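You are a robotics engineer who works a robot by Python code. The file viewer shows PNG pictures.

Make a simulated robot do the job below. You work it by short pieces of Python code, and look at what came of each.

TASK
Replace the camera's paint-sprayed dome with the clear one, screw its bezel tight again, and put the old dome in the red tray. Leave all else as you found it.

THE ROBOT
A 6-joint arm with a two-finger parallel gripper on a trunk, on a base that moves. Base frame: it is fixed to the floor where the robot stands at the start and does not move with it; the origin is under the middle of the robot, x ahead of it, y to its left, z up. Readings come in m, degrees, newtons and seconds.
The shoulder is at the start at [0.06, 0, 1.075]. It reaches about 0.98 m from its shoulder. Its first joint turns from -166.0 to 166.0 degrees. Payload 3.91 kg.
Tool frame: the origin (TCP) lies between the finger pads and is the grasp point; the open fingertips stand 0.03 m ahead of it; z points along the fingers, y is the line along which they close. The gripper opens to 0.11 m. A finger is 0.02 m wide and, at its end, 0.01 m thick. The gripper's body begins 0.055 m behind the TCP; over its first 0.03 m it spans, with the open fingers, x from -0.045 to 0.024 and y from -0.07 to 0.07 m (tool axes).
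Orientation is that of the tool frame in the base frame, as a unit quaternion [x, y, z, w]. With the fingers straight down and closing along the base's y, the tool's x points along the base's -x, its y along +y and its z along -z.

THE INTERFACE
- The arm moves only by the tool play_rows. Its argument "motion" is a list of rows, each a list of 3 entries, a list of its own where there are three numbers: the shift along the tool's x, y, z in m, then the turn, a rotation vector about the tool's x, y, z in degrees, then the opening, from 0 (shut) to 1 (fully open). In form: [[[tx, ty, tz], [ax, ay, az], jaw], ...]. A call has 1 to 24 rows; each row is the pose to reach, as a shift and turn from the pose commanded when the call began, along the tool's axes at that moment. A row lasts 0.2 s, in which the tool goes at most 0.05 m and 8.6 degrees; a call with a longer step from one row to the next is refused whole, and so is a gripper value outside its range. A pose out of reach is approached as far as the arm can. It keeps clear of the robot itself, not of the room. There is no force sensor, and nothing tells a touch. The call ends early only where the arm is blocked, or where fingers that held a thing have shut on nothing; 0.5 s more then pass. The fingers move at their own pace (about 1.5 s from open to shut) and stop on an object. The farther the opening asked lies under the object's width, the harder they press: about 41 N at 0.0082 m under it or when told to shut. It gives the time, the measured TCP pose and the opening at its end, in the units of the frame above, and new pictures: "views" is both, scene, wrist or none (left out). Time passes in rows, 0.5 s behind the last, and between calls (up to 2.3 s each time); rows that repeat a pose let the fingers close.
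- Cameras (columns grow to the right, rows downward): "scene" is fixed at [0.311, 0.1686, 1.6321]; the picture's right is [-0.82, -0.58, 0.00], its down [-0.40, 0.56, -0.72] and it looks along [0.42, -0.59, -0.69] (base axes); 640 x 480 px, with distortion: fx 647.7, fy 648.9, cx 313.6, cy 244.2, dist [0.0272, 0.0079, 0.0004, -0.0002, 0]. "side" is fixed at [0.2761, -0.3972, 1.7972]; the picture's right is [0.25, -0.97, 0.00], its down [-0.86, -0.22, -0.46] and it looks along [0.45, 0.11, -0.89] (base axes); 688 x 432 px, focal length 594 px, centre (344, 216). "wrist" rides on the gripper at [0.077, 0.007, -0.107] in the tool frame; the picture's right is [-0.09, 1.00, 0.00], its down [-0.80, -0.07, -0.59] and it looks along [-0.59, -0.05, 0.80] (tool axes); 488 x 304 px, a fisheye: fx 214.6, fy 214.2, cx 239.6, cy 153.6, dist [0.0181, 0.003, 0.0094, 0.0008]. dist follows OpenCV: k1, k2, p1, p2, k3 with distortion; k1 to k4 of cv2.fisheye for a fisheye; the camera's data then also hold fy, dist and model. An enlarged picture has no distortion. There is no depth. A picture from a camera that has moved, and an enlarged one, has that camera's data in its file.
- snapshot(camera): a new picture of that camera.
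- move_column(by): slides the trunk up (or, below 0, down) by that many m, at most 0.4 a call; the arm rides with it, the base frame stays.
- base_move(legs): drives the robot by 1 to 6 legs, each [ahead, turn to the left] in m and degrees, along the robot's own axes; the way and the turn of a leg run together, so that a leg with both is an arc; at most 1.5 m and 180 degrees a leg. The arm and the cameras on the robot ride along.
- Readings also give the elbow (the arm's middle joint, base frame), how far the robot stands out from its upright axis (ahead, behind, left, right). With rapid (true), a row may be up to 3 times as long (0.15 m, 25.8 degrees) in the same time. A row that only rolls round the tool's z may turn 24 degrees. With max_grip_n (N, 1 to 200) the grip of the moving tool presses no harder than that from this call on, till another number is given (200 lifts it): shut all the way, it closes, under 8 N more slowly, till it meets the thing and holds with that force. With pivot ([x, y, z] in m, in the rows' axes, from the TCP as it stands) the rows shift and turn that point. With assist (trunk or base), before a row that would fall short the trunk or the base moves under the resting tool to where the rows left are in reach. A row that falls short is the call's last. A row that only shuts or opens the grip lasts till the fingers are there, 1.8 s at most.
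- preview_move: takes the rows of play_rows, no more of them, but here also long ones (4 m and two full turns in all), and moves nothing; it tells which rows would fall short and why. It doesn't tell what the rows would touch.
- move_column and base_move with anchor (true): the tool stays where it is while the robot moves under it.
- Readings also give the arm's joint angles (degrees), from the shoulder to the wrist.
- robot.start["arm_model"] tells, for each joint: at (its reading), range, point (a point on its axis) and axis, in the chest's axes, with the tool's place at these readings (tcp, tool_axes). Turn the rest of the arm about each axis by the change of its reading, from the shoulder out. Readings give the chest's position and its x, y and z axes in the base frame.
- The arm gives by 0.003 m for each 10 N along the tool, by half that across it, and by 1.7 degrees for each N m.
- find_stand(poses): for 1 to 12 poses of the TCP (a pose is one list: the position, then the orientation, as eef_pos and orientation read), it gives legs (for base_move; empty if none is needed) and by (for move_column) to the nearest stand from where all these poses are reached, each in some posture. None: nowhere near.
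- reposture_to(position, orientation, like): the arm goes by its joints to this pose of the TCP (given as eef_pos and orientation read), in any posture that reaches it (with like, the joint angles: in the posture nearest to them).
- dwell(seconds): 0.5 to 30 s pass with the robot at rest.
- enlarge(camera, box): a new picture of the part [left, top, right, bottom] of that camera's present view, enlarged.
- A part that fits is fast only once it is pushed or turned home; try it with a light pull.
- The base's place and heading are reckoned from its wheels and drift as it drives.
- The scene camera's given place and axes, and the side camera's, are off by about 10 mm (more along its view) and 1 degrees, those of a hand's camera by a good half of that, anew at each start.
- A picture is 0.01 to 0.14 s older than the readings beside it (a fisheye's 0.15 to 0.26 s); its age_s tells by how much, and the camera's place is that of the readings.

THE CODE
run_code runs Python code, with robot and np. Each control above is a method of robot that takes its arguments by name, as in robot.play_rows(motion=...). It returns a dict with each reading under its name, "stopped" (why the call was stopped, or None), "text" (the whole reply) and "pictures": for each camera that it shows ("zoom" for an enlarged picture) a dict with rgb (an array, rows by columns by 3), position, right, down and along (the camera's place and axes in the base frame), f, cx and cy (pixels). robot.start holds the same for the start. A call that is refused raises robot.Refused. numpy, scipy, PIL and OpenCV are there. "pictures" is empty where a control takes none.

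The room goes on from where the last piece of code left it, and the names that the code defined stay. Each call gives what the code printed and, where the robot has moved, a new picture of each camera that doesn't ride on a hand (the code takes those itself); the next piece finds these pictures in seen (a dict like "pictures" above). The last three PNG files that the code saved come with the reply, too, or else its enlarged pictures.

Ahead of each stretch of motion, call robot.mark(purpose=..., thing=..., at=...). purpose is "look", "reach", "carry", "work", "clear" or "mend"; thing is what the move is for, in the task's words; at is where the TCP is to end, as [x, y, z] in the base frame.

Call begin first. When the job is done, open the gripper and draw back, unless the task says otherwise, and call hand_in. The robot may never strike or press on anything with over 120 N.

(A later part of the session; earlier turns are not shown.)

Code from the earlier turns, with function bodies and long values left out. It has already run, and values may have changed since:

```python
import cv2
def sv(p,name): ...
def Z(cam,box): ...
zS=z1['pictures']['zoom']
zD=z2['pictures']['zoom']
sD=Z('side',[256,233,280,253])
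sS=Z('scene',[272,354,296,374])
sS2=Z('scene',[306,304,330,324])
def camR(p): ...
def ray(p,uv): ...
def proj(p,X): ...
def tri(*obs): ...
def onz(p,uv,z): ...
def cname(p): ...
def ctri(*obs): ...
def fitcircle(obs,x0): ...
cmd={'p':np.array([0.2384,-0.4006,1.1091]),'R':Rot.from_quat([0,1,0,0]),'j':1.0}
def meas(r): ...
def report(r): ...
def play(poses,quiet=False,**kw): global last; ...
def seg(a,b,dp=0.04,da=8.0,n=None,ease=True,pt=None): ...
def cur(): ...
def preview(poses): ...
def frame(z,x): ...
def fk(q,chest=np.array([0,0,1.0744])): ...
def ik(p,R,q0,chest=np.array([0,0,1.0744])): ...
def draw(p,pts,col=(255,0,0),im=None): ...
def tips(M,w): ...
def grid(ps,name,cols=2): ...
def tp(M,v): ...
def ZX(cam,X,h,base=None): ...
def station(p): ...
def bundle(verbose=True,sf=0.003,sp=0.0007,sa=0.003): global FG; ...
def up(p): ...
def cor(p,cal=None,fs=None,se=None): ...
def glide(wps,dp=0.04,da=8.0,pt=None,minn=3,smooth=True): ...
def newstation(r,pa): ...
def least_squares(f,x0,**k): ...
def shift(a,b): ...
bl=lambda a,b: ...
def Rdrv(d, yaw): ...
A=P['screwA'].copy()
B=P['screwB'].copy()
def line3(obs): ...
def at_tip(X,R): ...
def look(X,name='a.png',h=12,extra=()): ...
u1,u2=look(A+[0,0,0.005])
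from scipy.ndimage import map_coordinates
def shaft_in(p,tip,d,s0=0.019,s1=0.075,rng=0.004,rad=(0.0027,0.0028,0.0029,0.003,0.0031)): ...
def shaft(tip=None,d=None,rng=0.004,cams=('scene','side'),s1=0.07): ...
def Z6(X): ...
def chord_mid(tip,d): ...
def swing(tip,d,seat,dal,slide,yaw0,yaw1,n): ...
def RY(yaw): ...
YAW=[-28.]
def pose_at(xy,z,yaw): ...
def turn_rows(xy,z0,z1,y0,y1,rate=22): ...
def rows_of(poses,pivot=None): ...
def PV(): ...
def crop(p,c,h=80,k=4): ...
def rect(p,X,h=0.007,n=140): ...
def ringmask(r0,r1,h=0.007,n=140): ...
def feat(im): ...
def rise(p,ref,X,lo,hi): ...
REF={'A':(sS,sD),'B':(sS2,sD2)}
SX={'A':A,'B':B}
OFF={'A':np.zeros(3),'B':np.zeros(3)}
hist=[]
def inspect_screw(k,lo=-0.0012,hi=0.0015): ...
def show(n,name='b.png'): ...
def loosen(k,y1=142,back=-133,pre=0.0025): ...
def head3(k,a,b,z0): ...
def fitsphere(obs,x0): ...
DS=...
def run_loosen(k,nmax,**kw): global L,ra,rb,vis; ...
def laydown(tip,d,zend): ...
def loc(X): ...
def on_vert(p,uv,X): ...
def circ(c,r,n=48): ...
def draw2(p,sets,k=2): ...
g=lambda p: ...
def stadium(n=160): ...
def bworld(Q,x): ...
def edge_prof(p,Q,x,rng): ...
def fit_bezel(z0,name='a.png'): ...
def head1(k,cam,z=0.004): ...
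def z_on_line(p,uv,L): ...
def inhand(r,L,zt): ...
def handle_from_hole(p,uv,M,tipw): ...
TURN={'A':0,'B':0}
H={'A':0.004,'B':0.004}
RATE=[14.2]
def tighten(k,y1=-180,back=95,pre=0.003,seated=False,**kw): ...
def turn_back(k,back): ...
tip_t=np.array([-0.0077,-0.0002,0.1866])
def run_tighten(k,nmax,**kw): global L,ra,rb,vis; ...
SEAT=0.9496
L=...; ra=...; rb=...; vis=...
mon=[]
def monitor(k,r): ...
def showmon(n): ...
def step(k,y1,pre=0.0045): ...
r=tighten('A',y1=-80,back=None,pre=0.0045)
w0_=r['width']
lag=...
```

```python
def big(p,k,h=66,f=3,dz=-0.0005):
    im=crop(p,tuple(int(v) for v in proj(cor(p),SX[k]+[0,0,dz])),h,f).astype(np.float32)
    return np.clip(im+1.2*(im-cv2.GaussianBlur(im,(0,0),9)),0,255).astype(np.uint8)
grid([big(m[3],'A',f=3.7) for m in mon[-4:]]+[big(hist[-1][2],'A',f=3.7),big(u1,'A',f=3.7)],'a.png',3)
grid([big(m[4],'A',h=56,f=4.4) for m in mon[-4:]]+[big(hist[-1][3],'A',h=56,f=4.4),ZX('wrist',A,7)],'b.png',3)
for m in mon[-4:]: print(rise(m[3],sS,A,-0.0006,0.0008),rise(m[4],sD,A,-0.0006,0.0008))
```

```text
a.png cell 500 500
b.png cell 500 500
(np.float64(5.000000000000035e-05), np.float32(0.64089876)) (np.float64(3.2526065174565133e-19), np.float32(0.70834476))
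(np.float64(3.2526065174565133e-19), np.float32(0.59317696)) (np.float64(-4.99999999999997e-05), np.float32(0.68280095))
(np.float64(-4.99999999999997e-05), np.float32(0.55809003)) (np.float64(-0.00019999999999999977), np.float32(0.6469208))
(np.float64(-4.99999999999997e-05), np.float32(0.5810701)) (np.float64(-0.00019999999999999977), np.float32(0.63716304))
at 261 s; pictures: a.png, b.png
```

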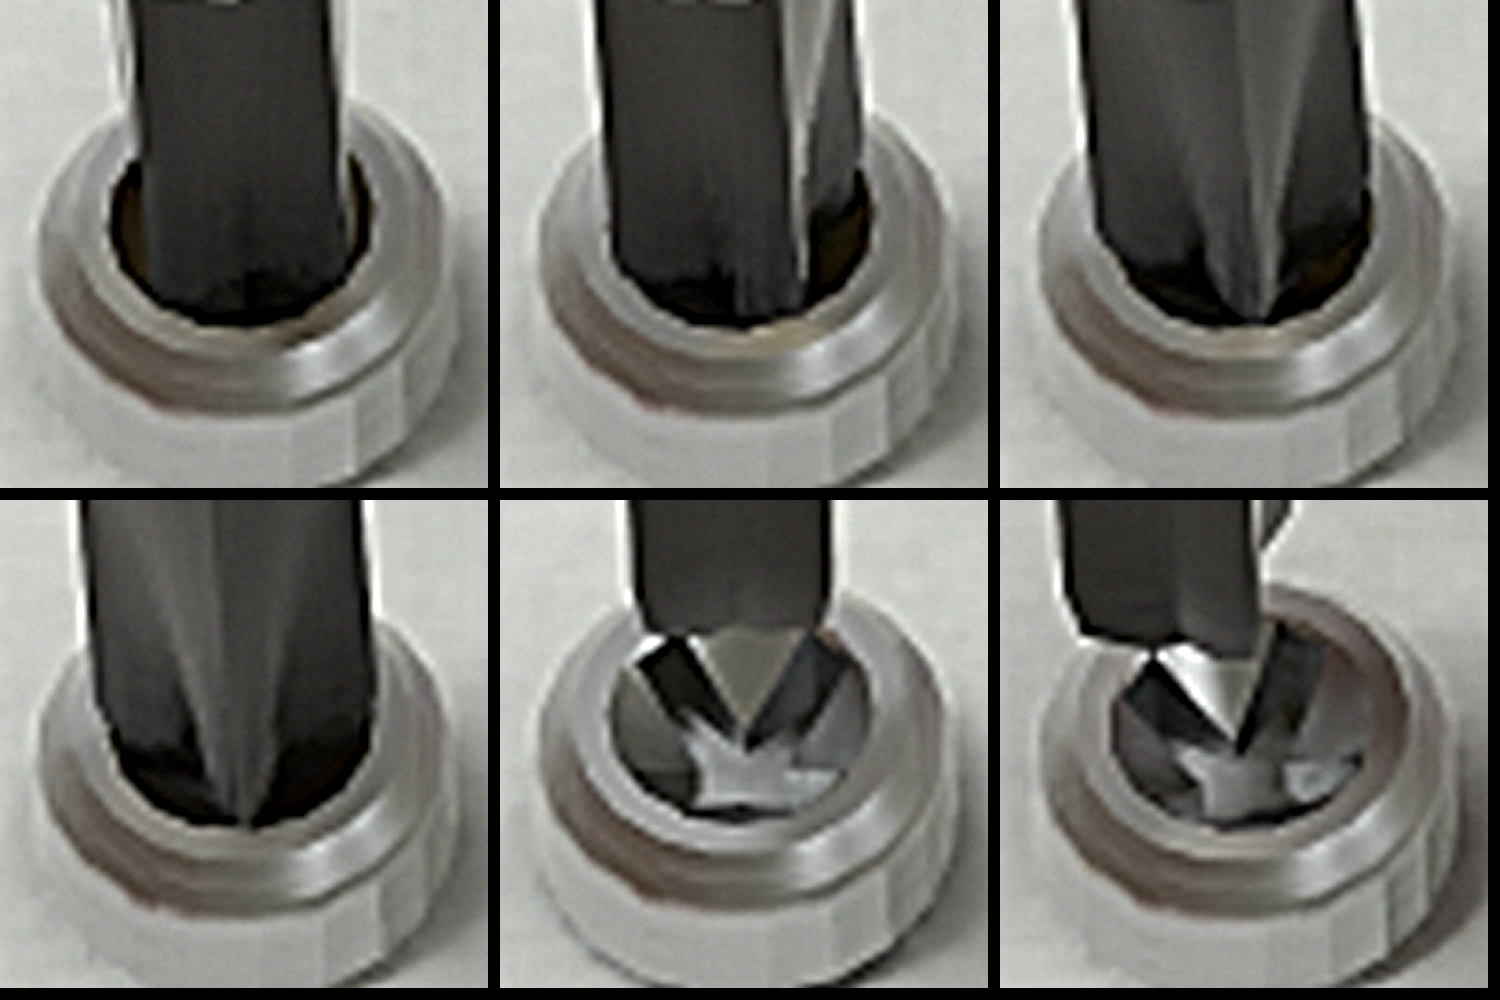

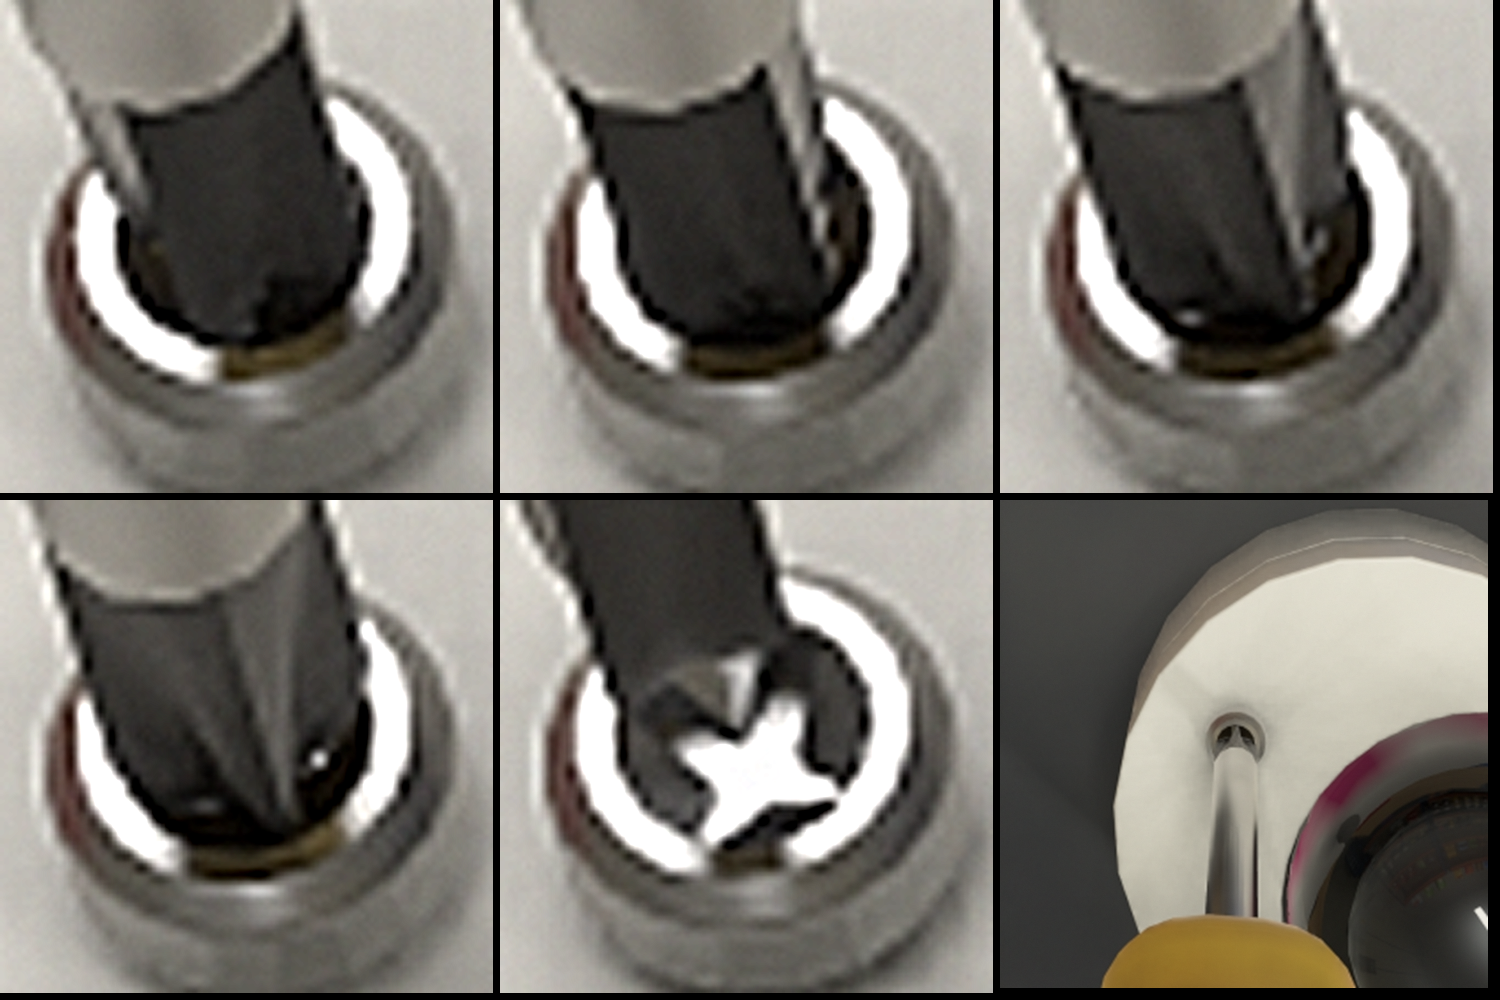

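```python
lag=step('A',-142)
if lag>-0.5 and abs(last['width']-w0_)<0.0006: lag=step('A',-152)
showmon(3)
grid([big(m[3],'A',f=3.7) for m in mon[-3:]]+[big(m[4],'A',h=56,f=4.4) for m in mon[-3:]],'a.png',3)
```

```text
t 261.9 p [ 0.6291 -0.1793  1.1353] err mm [-1.   1.   3.3] rot(tool) [-0.25 -0.33 -0.28] w 0.0325 q [17.3, 29.7, 0.0, 75.9, -0.5, 74.4, 124.6] 
  yaw -142 lag -0.28 -0.24 w 0.0325 dz 3.3
t 262.6 p [ 0.6306 -0.1821  1.1351] err mm [-0.2 -0.6  3.1] rot(tool) [ 0.11  0.03 -0.24] w 0.0325 q [17.7, 29.9, 0.0, 75.5, 0.1, 74.7, 134.0] 
  yaw -152 lag -0.24 -0.28 w 0.0325 dz 3.1
b.png cell 300 300
a.png cell 500 500
at 263 s; pictures: scene, side, b.png, a.png
```

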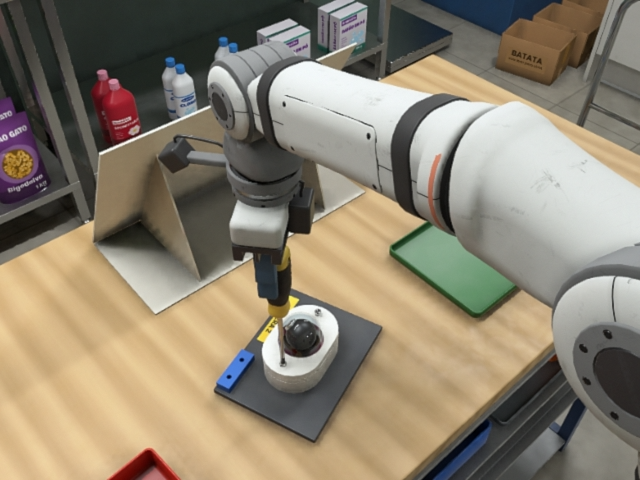

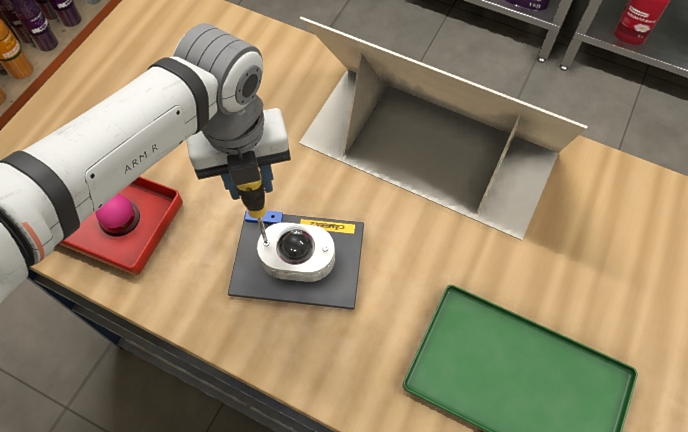

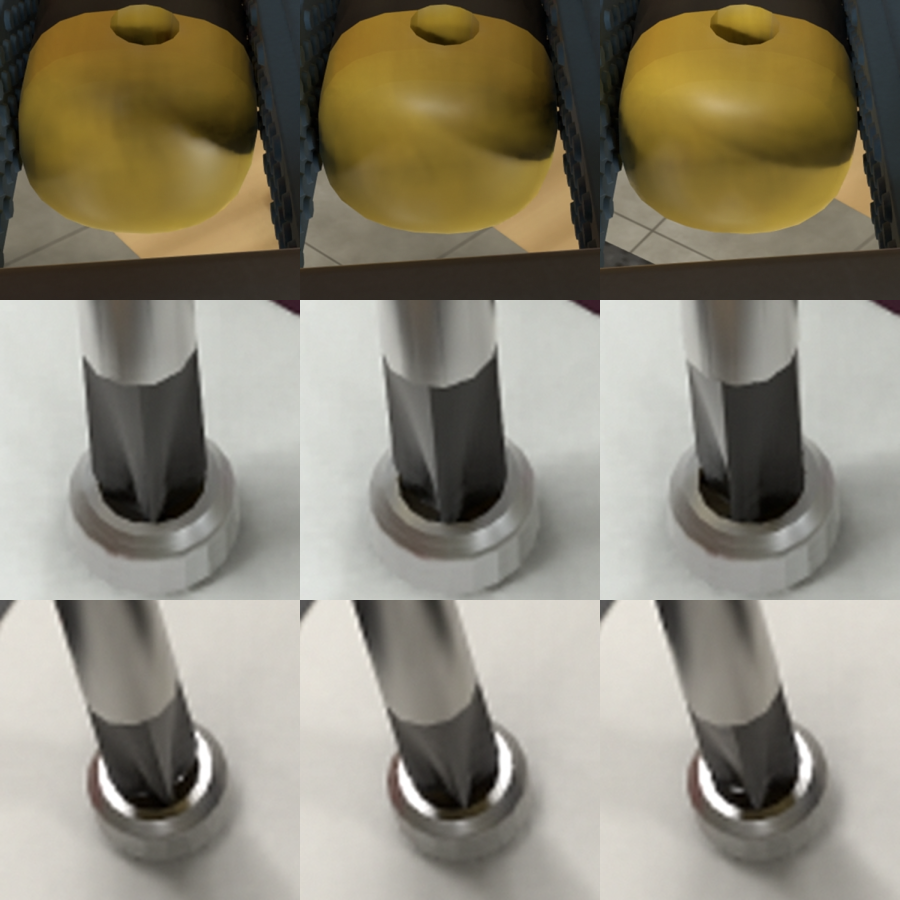

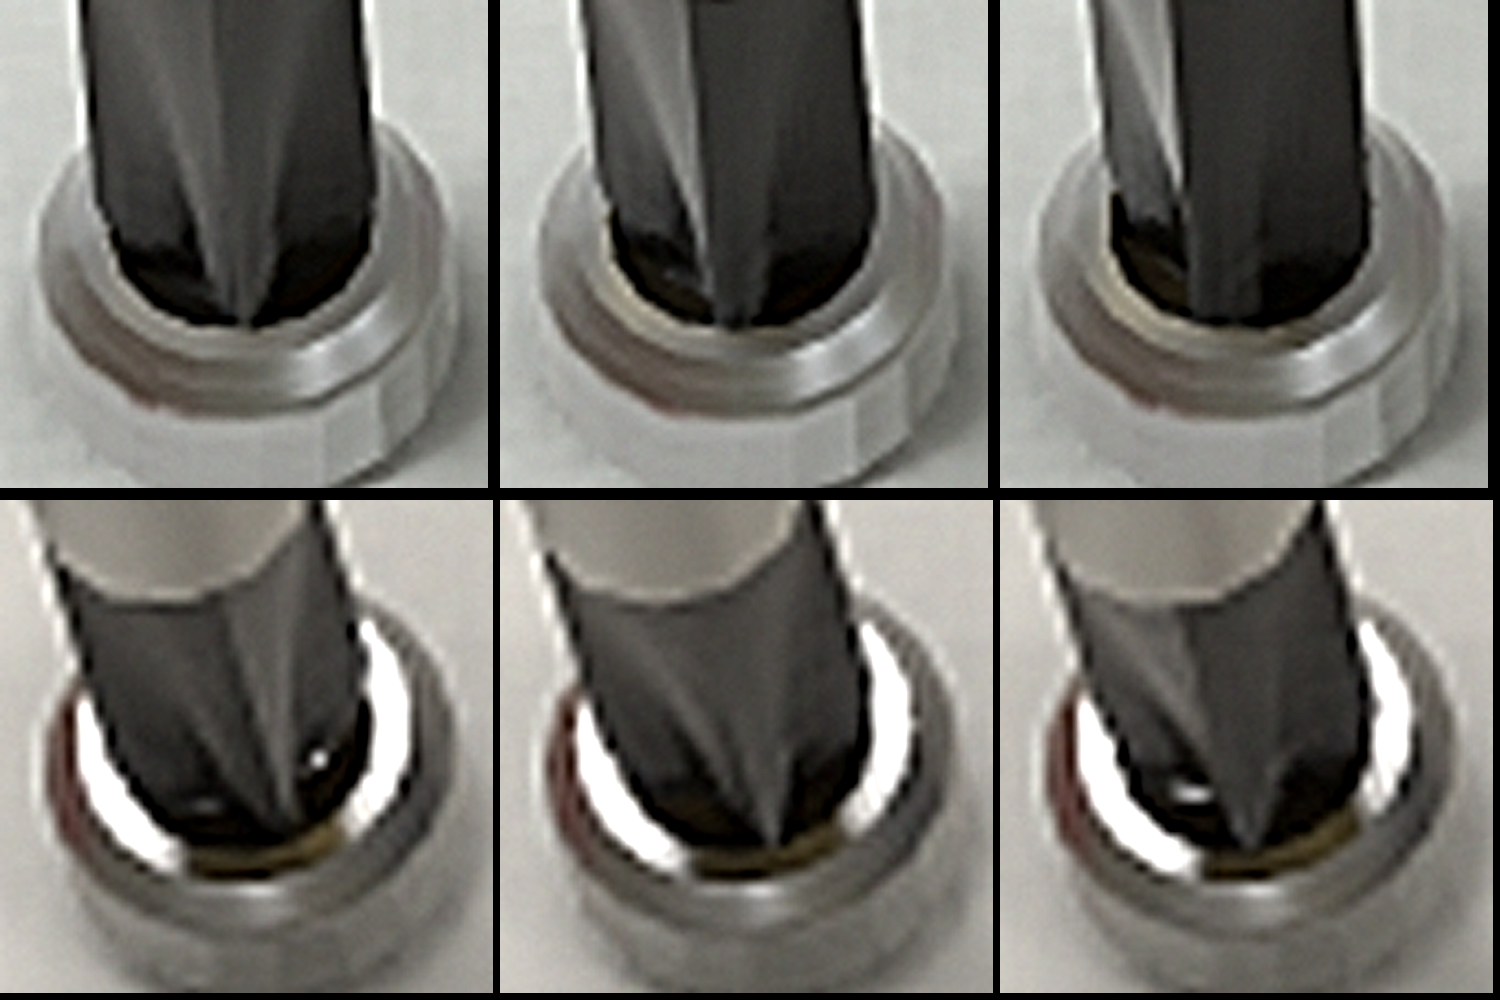

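```python
def step(k,y1,pre=0.0045):
    X=SX[k]+OFF[k];z=SEAT+H[k]-pre;y0=YAW[0]
    r=play(turn_rows(X,z,z,y0,y1,8),pivot=PV());TURN[k]+=y0-y1;YAW[0]=y1;return monitor(k,r)
def facet_phase(p,k):
    q=cor(p);az0=np.arctan2(*(q['position']-SX[k])[1::-1]);az=az0+np.radians(np.arange(0,62,0.5));out=[]
    I=0
    for dz in (-0.0024,-0.0028,-0.0032):
        uv=proj(q,SX[k]+np.c_[0.0046*np.cos(az),0.0046*np.sin(az),np.full(len(az),dz)])-0.5
        I=I+map_coordinates(p['rgb'].mean(2),[uv[:,1],uv[:,0]],order=3)
    from scipy.ndimage import gaussian_filter1d
    from scipy.signal import find_peaks
    g=-gaussian_filter1d(I/3,2,order=1);pk,_=find_peaks(g,distance=24,height=0.3)
    return np.round(np.degrees(az[pk]-az0),1)
lag=step('A',-164)
for m in mon: print(m[1],facet_phase(m[3],'A'))
showmon(3)
```

```text
t 263.7 p [ 0.6308 -0.1823  1.137 ] err mm [-0.6  0.7  5. ] rot(tool) [ 0.    0.   -0.33] w 0.0325 q [17.8, 30.0, 0.0, 75.3, 0.0, 74.8, 145.8] 
  yaw -164 lag -0.33 -0.41 w 0.0325 dz 5.0
-80 [ 9.  27.5 44.5]
-105 [ 2.5 20.5 38.5 56. ]
-120 [ 6.5 25.  43.  59.5]
-132 [ 1.  18.  36.5 53.5]
-142 [ 9.5 27.5 46. ]
-152 [ 1.  18.  36.  54.5]
-164 [ 6.5 25.5 42.5 59.5]
b.png cell 300 300
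at 264 s; pictures: scene, side, b.png
```

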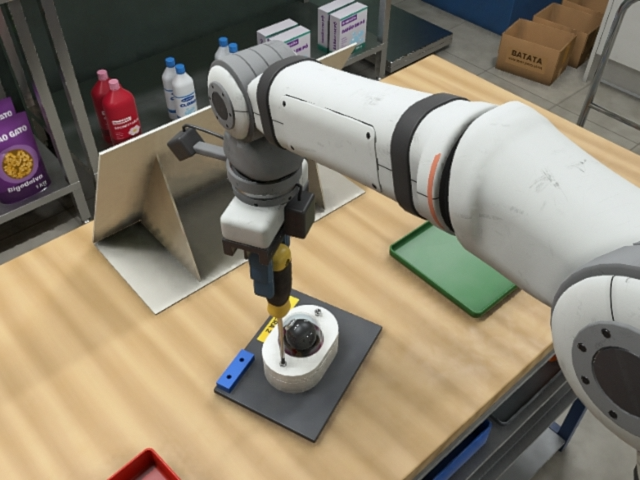

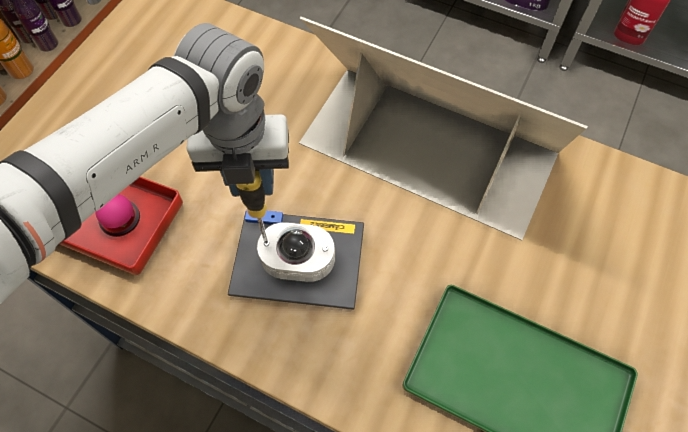

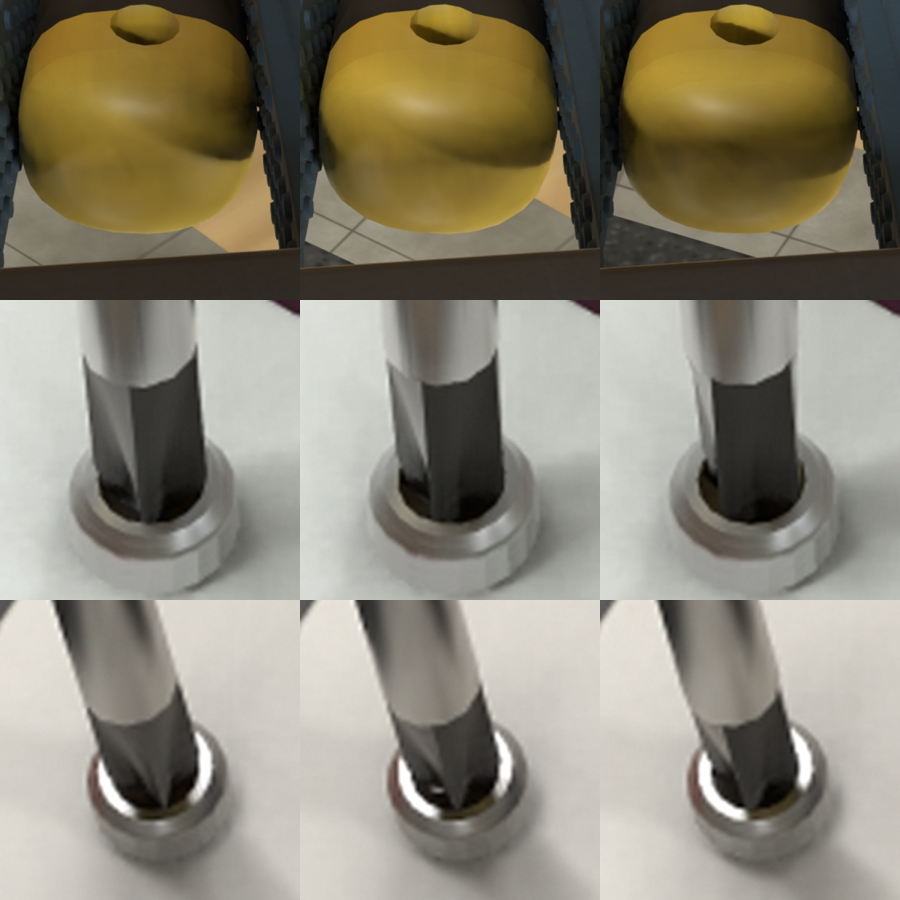

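```python
def ph(p,k):
    f=facet_phase(p,k);f=f[(f>4)&(f<52)];return np.degrees(np.angle(np.exp(1j*np.radians(f*20)).sum()))/20
def stepm(k,y1,pre=0.0045):
    y0=YAW[0];p0=ph(mon[-1][3],k);lag=step(k,y1,pre);adv=(p0-ph(mon[-1][3],k)+3)%18-3
    print('   bit',y0-y1,'screw',round(adv,1),facet_phase(mon[-1][3],k));return adv/(y0-y1),lag
f,lag=stepm('A',-175)
if f>0.6 and lag>-0.7: f,lag=stepm('A',-186)
for m in mon[-5:]: print(m[1],np.round(head3('A',m[3],m[4],0)[0],2))
showmon(3)
```

```text
t 264.7 p [ 0.6313 -0.1841  1.1357] err mm [-0.3  0.3  3.7] rot(tool) [ 0.01 -0.34 -0.62] w 0.0325 q [17.8, 30.5, 0.0, 74.6, -0.1, 75.3, 156.7] 
  yaw -175 lag -0.62 -0.53 w 0.0325 dz 3.7
   bit 11 screw 11.3 [13.  32.  49.5]
t 265.7 p [ 0.6309 -0.186   1.1356] err mm [-0.7 -0.1  3.6] rot(tool) [ 0.1  -0.23 -0.73] w 0.0325 q [18.1, 30.5, 0.0, 74.6, 0.1, 75.2, 167.1] 
  yaw -186 lag -0.73 -0.78 w 0.0325 dz 3.6
   bit 11 screw 10.2 [21.5 39.  56.5]
-142 [-0.03 -0.01 -0.1 ]
-152 [ 0.   -0.02 -0.13]
-164 [ 0.01 -0.01 -0.09]
-175 [ 0.01 -0.01 -0.08]
-186 [-0.   -0.01 -0.05]
b.png cell 300 300
at 266 s; pictures: scene, side, b.png
```

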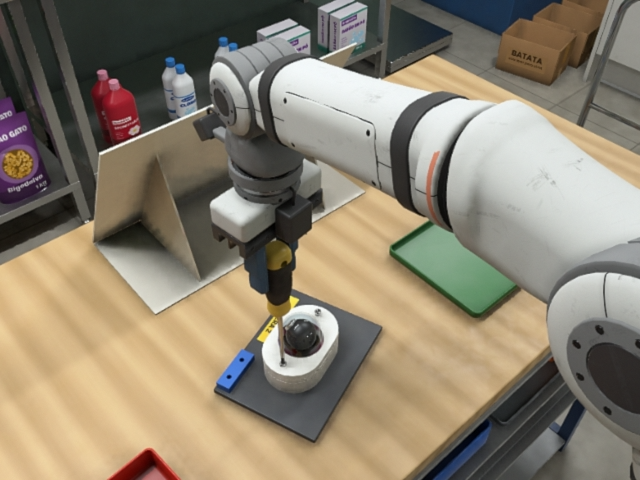

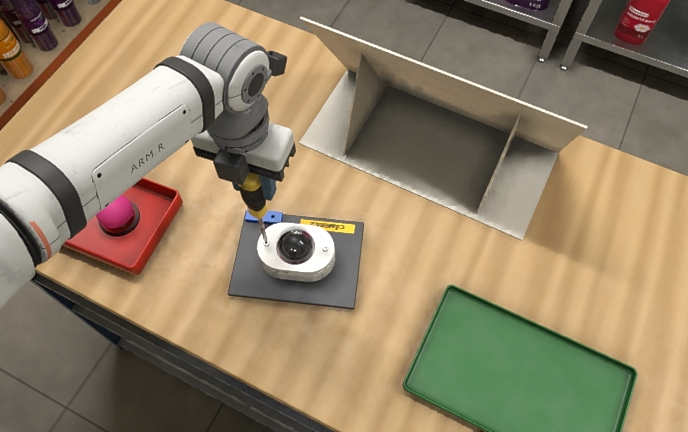

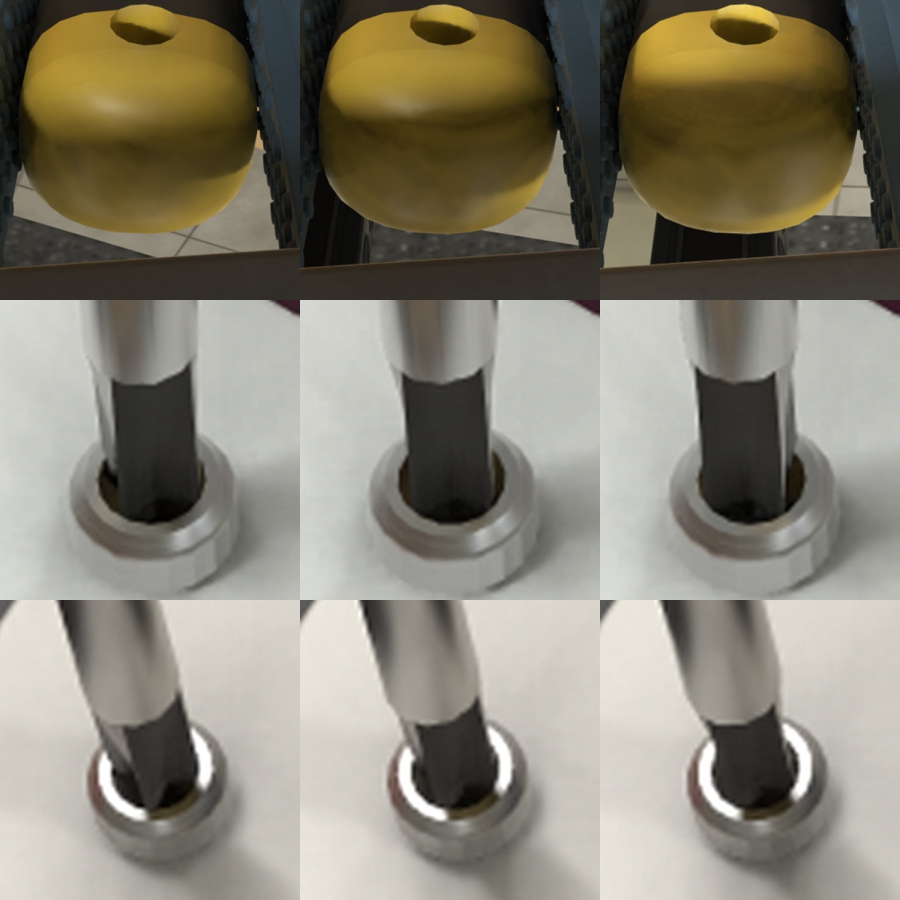

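```python
def rise_f(p,ref,X,h0):
    g=np.linspace(-0.007,0.007,70);xx,yy=np.meshgrid(g,g);v=cor(p)['position']-X;v=v[:2]/np.linalg.norm(v[:2])
    front=(-yy*v[0]-xx*v[1])>0.0012
    m=ringmask(0.0024,0.0045,n=70)&front;a=feat(rect(ref,X,n=70))[m];a-=a.mean();zs=h0+np.arange(-0.0004,0.00041,0.00002);s=[]
    for dz in zs:
        b=feat(rect(p,X+[0,0,dz],n=70))[m];b-=b.mean();s.append(a@b/np.linalg.norm(a)/np.linalg.norm(b))
    return zs[int(np.argmax(s))]*1000,max(s)
print('initial phase A',ph(u1,'A'),ph(sS,'A'),'B',ph(sS2,'B'))
print('zero check',rise_f(u1,sS,A,0),rise_f(u2,sD,A,0))
tight=False
for i,(k,t,a,b) in enumerate(hist):
    if t==139: tight=True
    if t>1800: continue
    h0=(1790-t)/450e3 if tight else max(0,t-40)/450e3
    ra_=rise_f(a,REF[k][0],SX[k],h0);rb_=rise_f(b,REF[k][1],SX[k],h0);sg=1 if tight else -1
    print(k,t,'phase',round(ph(a,k),1),np.round(ra_,2),np.round(rb_,2),'seat at',round(t+sg*450*ra_[0]),round(t+sg*450*rb_[0]))
for m in mon: print(m[1],np.round(rise_f(m[3],sS,A,0),2))
```

```text
initial phase A 2.250000000000001 2.250000000000001 B -8.000000000000004
zero check (np.float64(-5.421010862427522e-17), np.float32(0.9007427)) (np.float64(-0.10000000000000005), np.float32(0.7593516))
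A 390 phase -4.2 [0.86 0.89] [0.6  0.58] seat at 4 121
A 660 phase 2.2 [1.46 0.89] [1.32 0.63] seat at 4 67
A 930 phase 4.2 [2.08 0.91] [1.9 0.7] seat at -5 76
A 1200 phase 2.5 [2.64 0.91] [2.4  0.62] seat at 13 121
A 1470 phase -8.8 [3.26 0.89] [3.08 0.68] seat at 4 85
A 1740 phase 6.0 [3.86 0.91] [3.38 0.55] seat at 4 220
B 0 phase -7.5 [-0.02  0.78] [-0.02  0.98] seat at 9 9
B 0 phase -7.5 [-0.    0.77] [-0.08  0.79] seat at 0 36
B 295 phase -3.1 [0.63 0.87] [0.55 0.7 ] seat at 13 49
B 565 phase -4.5 [1.23 0.88] [1.19 0.71] seat at 13 31
B 835 phase -6.0 [1.83 0.89] [1.71 0.68] seat at 13 67
B 1105 phase 0.0 [2.43 0.89] [2.31 0.68] seat at 13 67
B 1375 phase 6.8 [3.03 0.88] [2.97 0.7 ] seat at 13 40
B 1645 phase -2.5 [3.63 0.85] [3.47 0.62] seat at 13 85
A 139.0 phase 0.0 [3.63 0.93] [3.61 0.73] seat at 1772 1763
A 409.0 phase 0.0 [3.03 0.93] [3.03 0.82] seat at 1772 1772
A 679.0 phase -3.5 [2.43 0.91] [2.51 0.85] seat at 1772 1808
A 949.0 phase 0.0 [1.85 0.95] [1.89 0.84] seat at 1781 1799
A 1219.0 phase 8.0 [1.21 0.89] [1.29 0.8 ] seat at 1763 1799
A 1489.0 phase 6.0 [0.65 0.94] [0.67 0.93] seat at 1781 1790
A 1669.0 phase 3.2 [0.23 0.89] [0.31 0.78] seat at 1772 1808
-80 [0.06 0.88]
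-105 [0.04 0.91]
-120 [0.04 0.92]
-132 [-0.    0.91]
-142 [-0.02  0.87]
-152 [-0.04  0.85]
-164 [-0.02  0.87]
-175 [-0.    0.91]
-186 [-0.02  0.93]
at 266 s; pictures: none, as the robot has not moved
```

```python
XA=A+OFF['A']
robot.mark(purpose='clear',thing='bezel screw',at=[float(v) for v in pose_at(XA,0.962,-186)[0]])
r=play([pose_at(XA,0.951,-186),pose_at(XA,0.958,-186),pose_at(XA,0.962,-186)],pivot=PV())
monitor('A',r);print(ph(mon[-2][3],'A'),ph(mon[-1][3],'A'),facet_phase(mon[-1][3],'A'),rise_f(mon[-1][3],sS,A,0),head3('A',mon[-1][3],mon[-1][4],0))
L,vis=shaft()
def top(p,k,h): return np.clip(rect(p,SX[k]+[0,0,h-0.003],h=0.006,n=400),0,255).astype(np.uint8)
grid([big(u1,'A'),big(hist[-1][2],'A'),big(mon[-1][3],'A'),top(sD,'A',0),top(hist[-1][3],'A',0.00025),top(mon[-1][4],'A',0)],'a.png',3)
```

```text
t 266.8 p [ 0.6316 -0.1861  1.1502] err mm [ 0.  -0.2  1.6] rot(tool) [-0.22  0.13 -0.04] w 0.0325 q [18.0, 29.7, 0.0, 73.6, -0.2, 76.6, 168.0] 
  yaw -186 lag -0.04 -0.05 w 0.0325 dz 1.6
3.25 7.999999999999998 [ 7.  45.  58.5] (np.float64(-0.28), np.float32(0.36313537)) (array([1.3259, 0.2419, 0.0261]), np.float64(0.9358105659484863))
shaft tip [ 0.6247 -0.1857  0.962 ] vs cmd mm [ 0.79 -0.82  0.  ] tilt [0.47 0.15] [(13.6, 0.0029), (14.0, 0.0031)]
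a.png cell 400 400
at 267 s; pictures: scene, side, a.png
```

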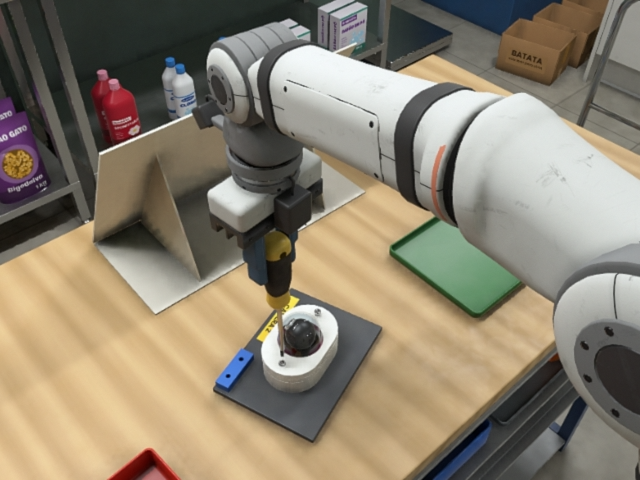

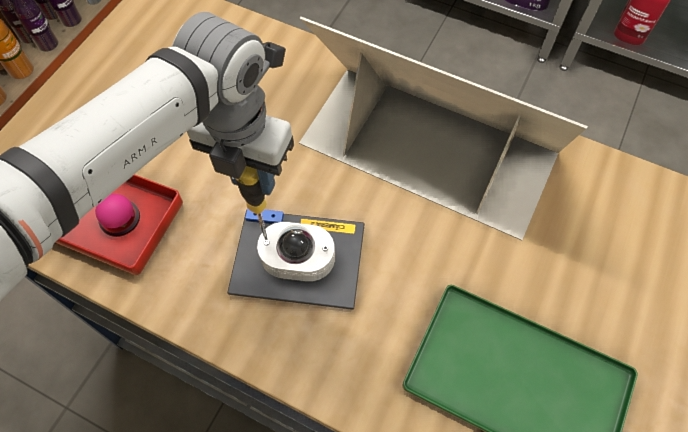

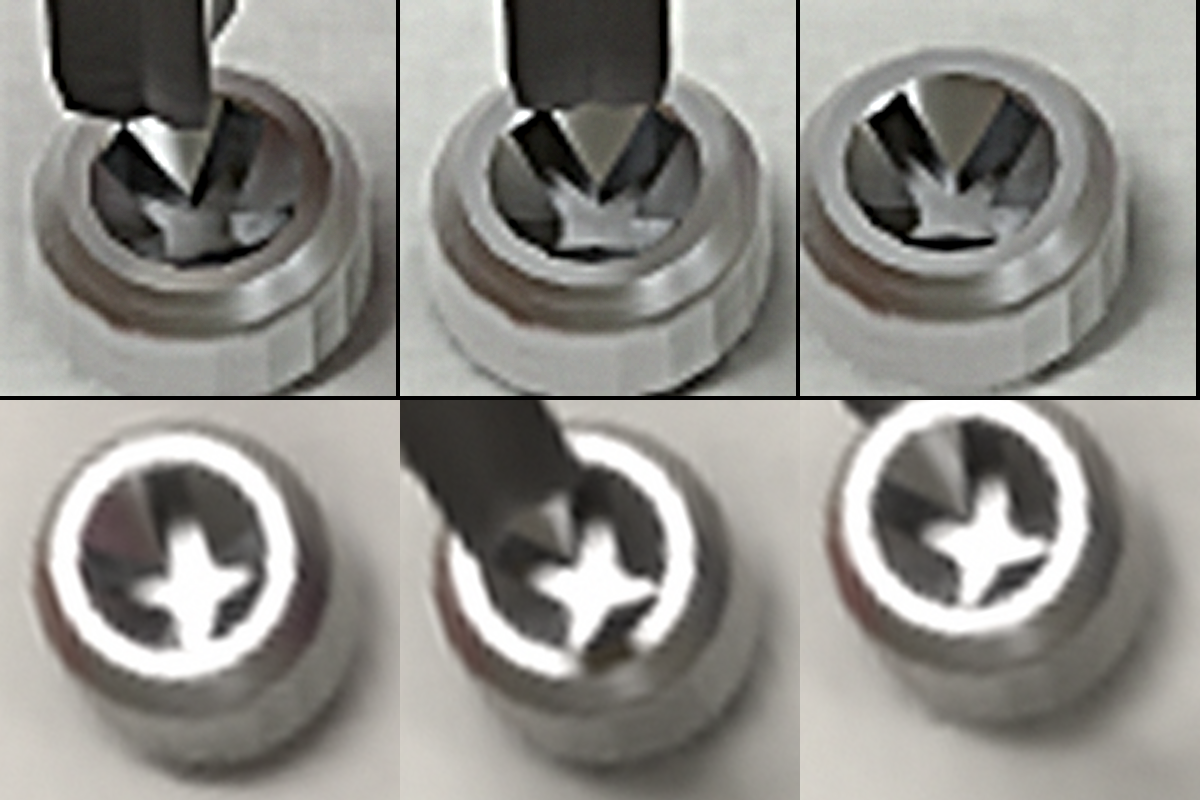

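```python
zS2=Z('scene',[210,280,390,445]);zD2=Z('side',[220,195,375,315])
grid([bl(zS,zS2),bl(zD,zD2)],'b.png')
x=fit_bezel(0.0,'a.png')
pB=(ZX('scene',B+[0,0,0.005],12),ZX('side',B+[0,0,0.005],12));grid(list(pB),'c.png')
print(bworld(np.array([[0,0.0461],[0,-0.0461]]),x)-[A,B])
```

```text
b.png cell 700 500
bezel offset mm [1.15 0.6  0.06] yaw -0.6 score 14.9
a.png cell 700 500
c.png cell 700 500
[[ 0.0016  0.0007 -0.0038]
 [ 0.0007  0.0005 -0.0038]]
at 267 s; pictures: b.png, a.png, c.png
```

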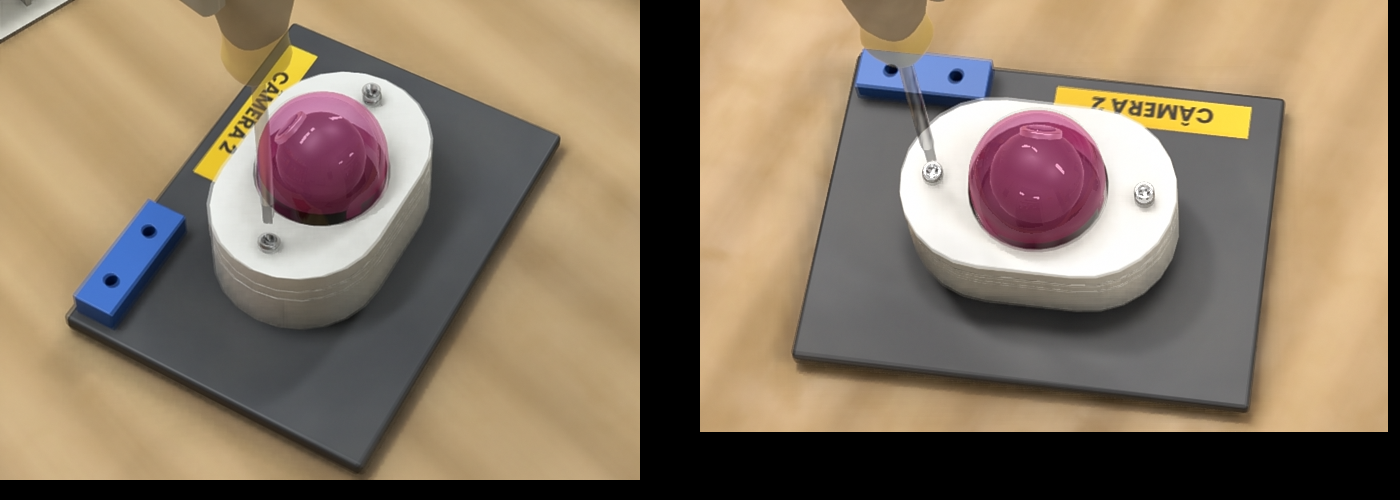

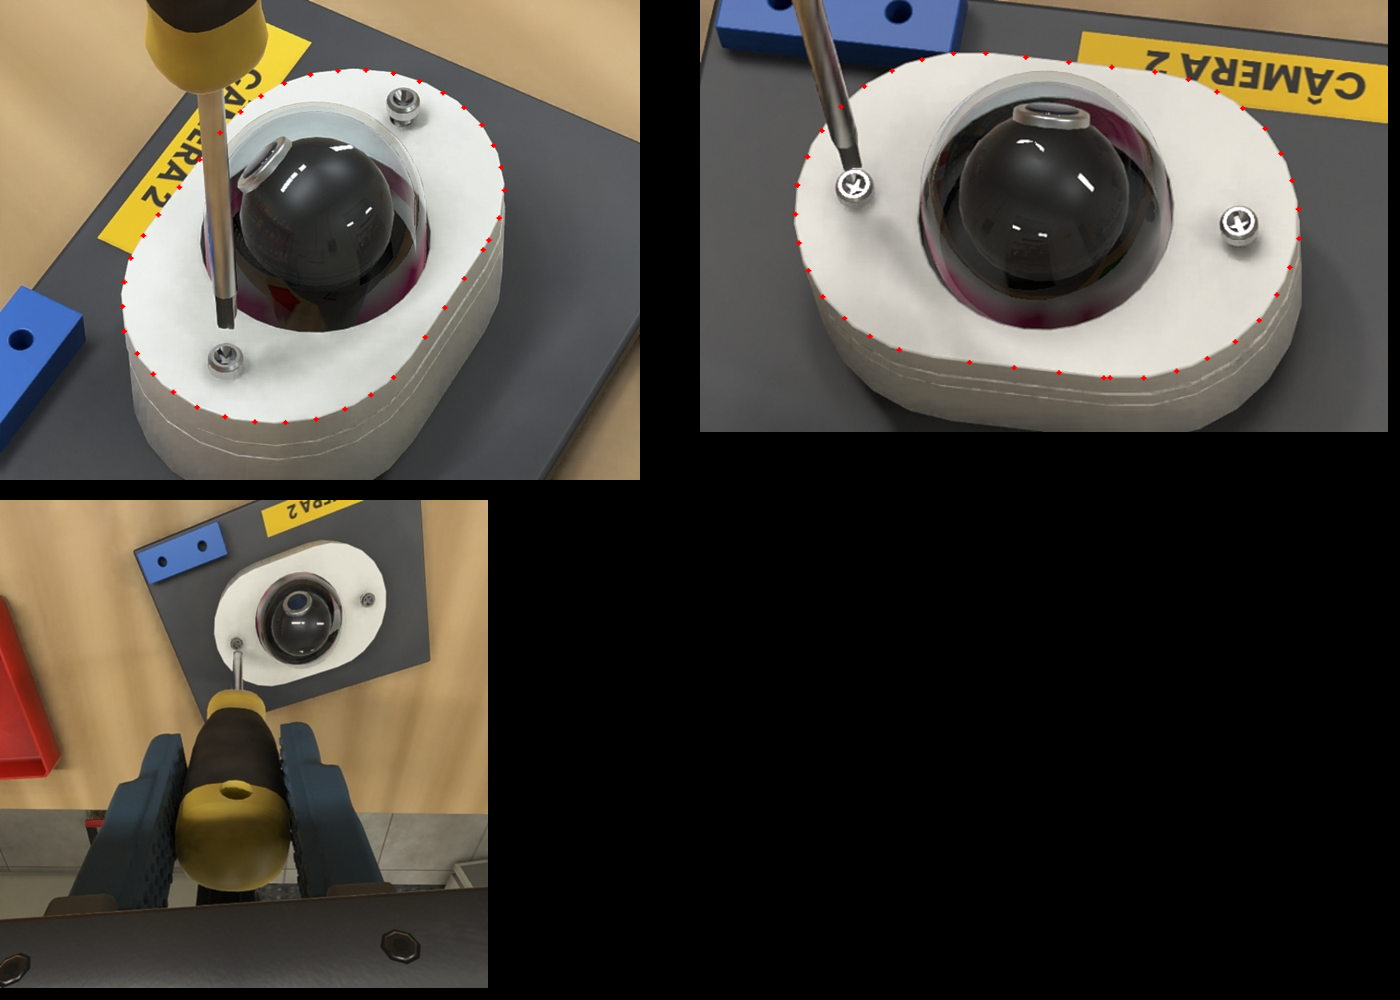

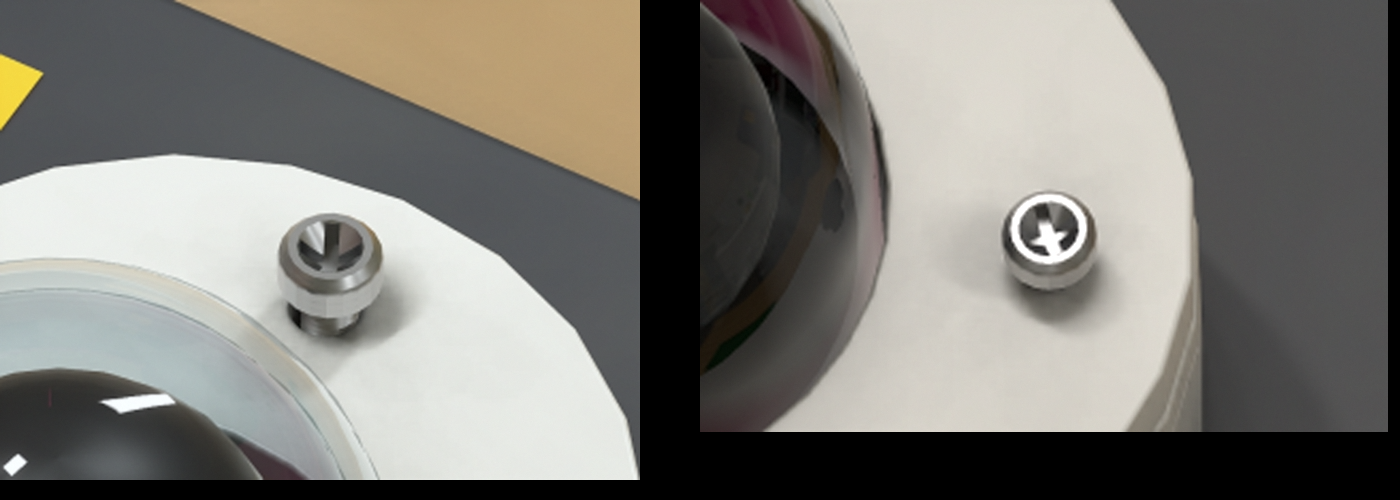

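```python
dB=head3('B',*pB,0.004)[0];dA=head3('A',mon[-1][3],mon[-1][4],0)[0];print(dA,dB)
def reloc(k,d):
    d=np.array([d[0],d[1],0])/1000;SX[k]=SX[k]+d;REF[k]=tuple(dict(p,position=np.array(p['position'])+d) for p in REF[k])
reloc('A',dA);reloc('B',dB);A,B=SX['A'],SX['B']
OFF['B']=np.array([-0.0005,0.0008,0]);XB=B+OFF['B']
o=glide([pose_at(A,1.003,-150),pose_at(XB,1.003,-70),pose_at(XB,0.9625,-35)],dp=0.03,da=8.4,pt=tip_t)[:-1]
y_=-35;o+=[pose_at(XB,0.9625,y_)]
robot.mark(purpose='reach',thing='bezel screw',at=[float(v) for v in pose_at(XB,0.9625,133)[0]])
tipsq=np.array([tp(p_,tip_t) for p_ in o]);ys=np.linspace(-186,-186+8.4*len(o),len(o)+1)[1:]
o=[pose_at(t,t[2],y) for t,y in zip(tipsq,ys)];print(len(o),ys[-1],min(np.linalg.norm(tipsq-DS[:3],axis=1))-DS[3])
r=play(o)
r=play(turn_rows(XB,0.9625,0.9625,ys[-1],133,RATE[0]),pivot=PV());YAW[0]=133
L,vis=shaft();print((L(0.96)-B)*1000);inspect_screw('B');show(1)
```

```text
[1.3259 0.2419 0.0261] [0.3743 0.1323 3.9915]
21 -9.599999999999994 0.01417513269796317
t 271.5 p [ 0.6296 -0.2743  1.1496] err mm [ 1.8 -0.3  0.5] rot(tool) [0.02 0.23 0.04] w 0.0325 q [25.7, 35.2, 0.0, 64.5, -0.2, 80.4, -16.1] 
t 274.3 p [ 0.6425 -0.2813  1.1485] err mm [ 2.1 -0.1 -0.6] rot(tool) [-0.11  0.05  0.03] w 0.0325 q [25.7, 37.5, 0.0, 60.6, -0.3, 81.8, -158.6] 
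shaft tip [ 0.6367 -0.2757  0.9625] vs cmd mm [ 1.35 -0.31  0.  ] tilt [ 0.39 -0.35] [(8.4, 0.003), (24.4, 0.003)]
[0.83   0.5084 5.9027]
B turned 0 rise mm 4.0 0.89 3.95 0.87
b.png cell 400 400
at 274 s; pictures: scene, side, b.png
```

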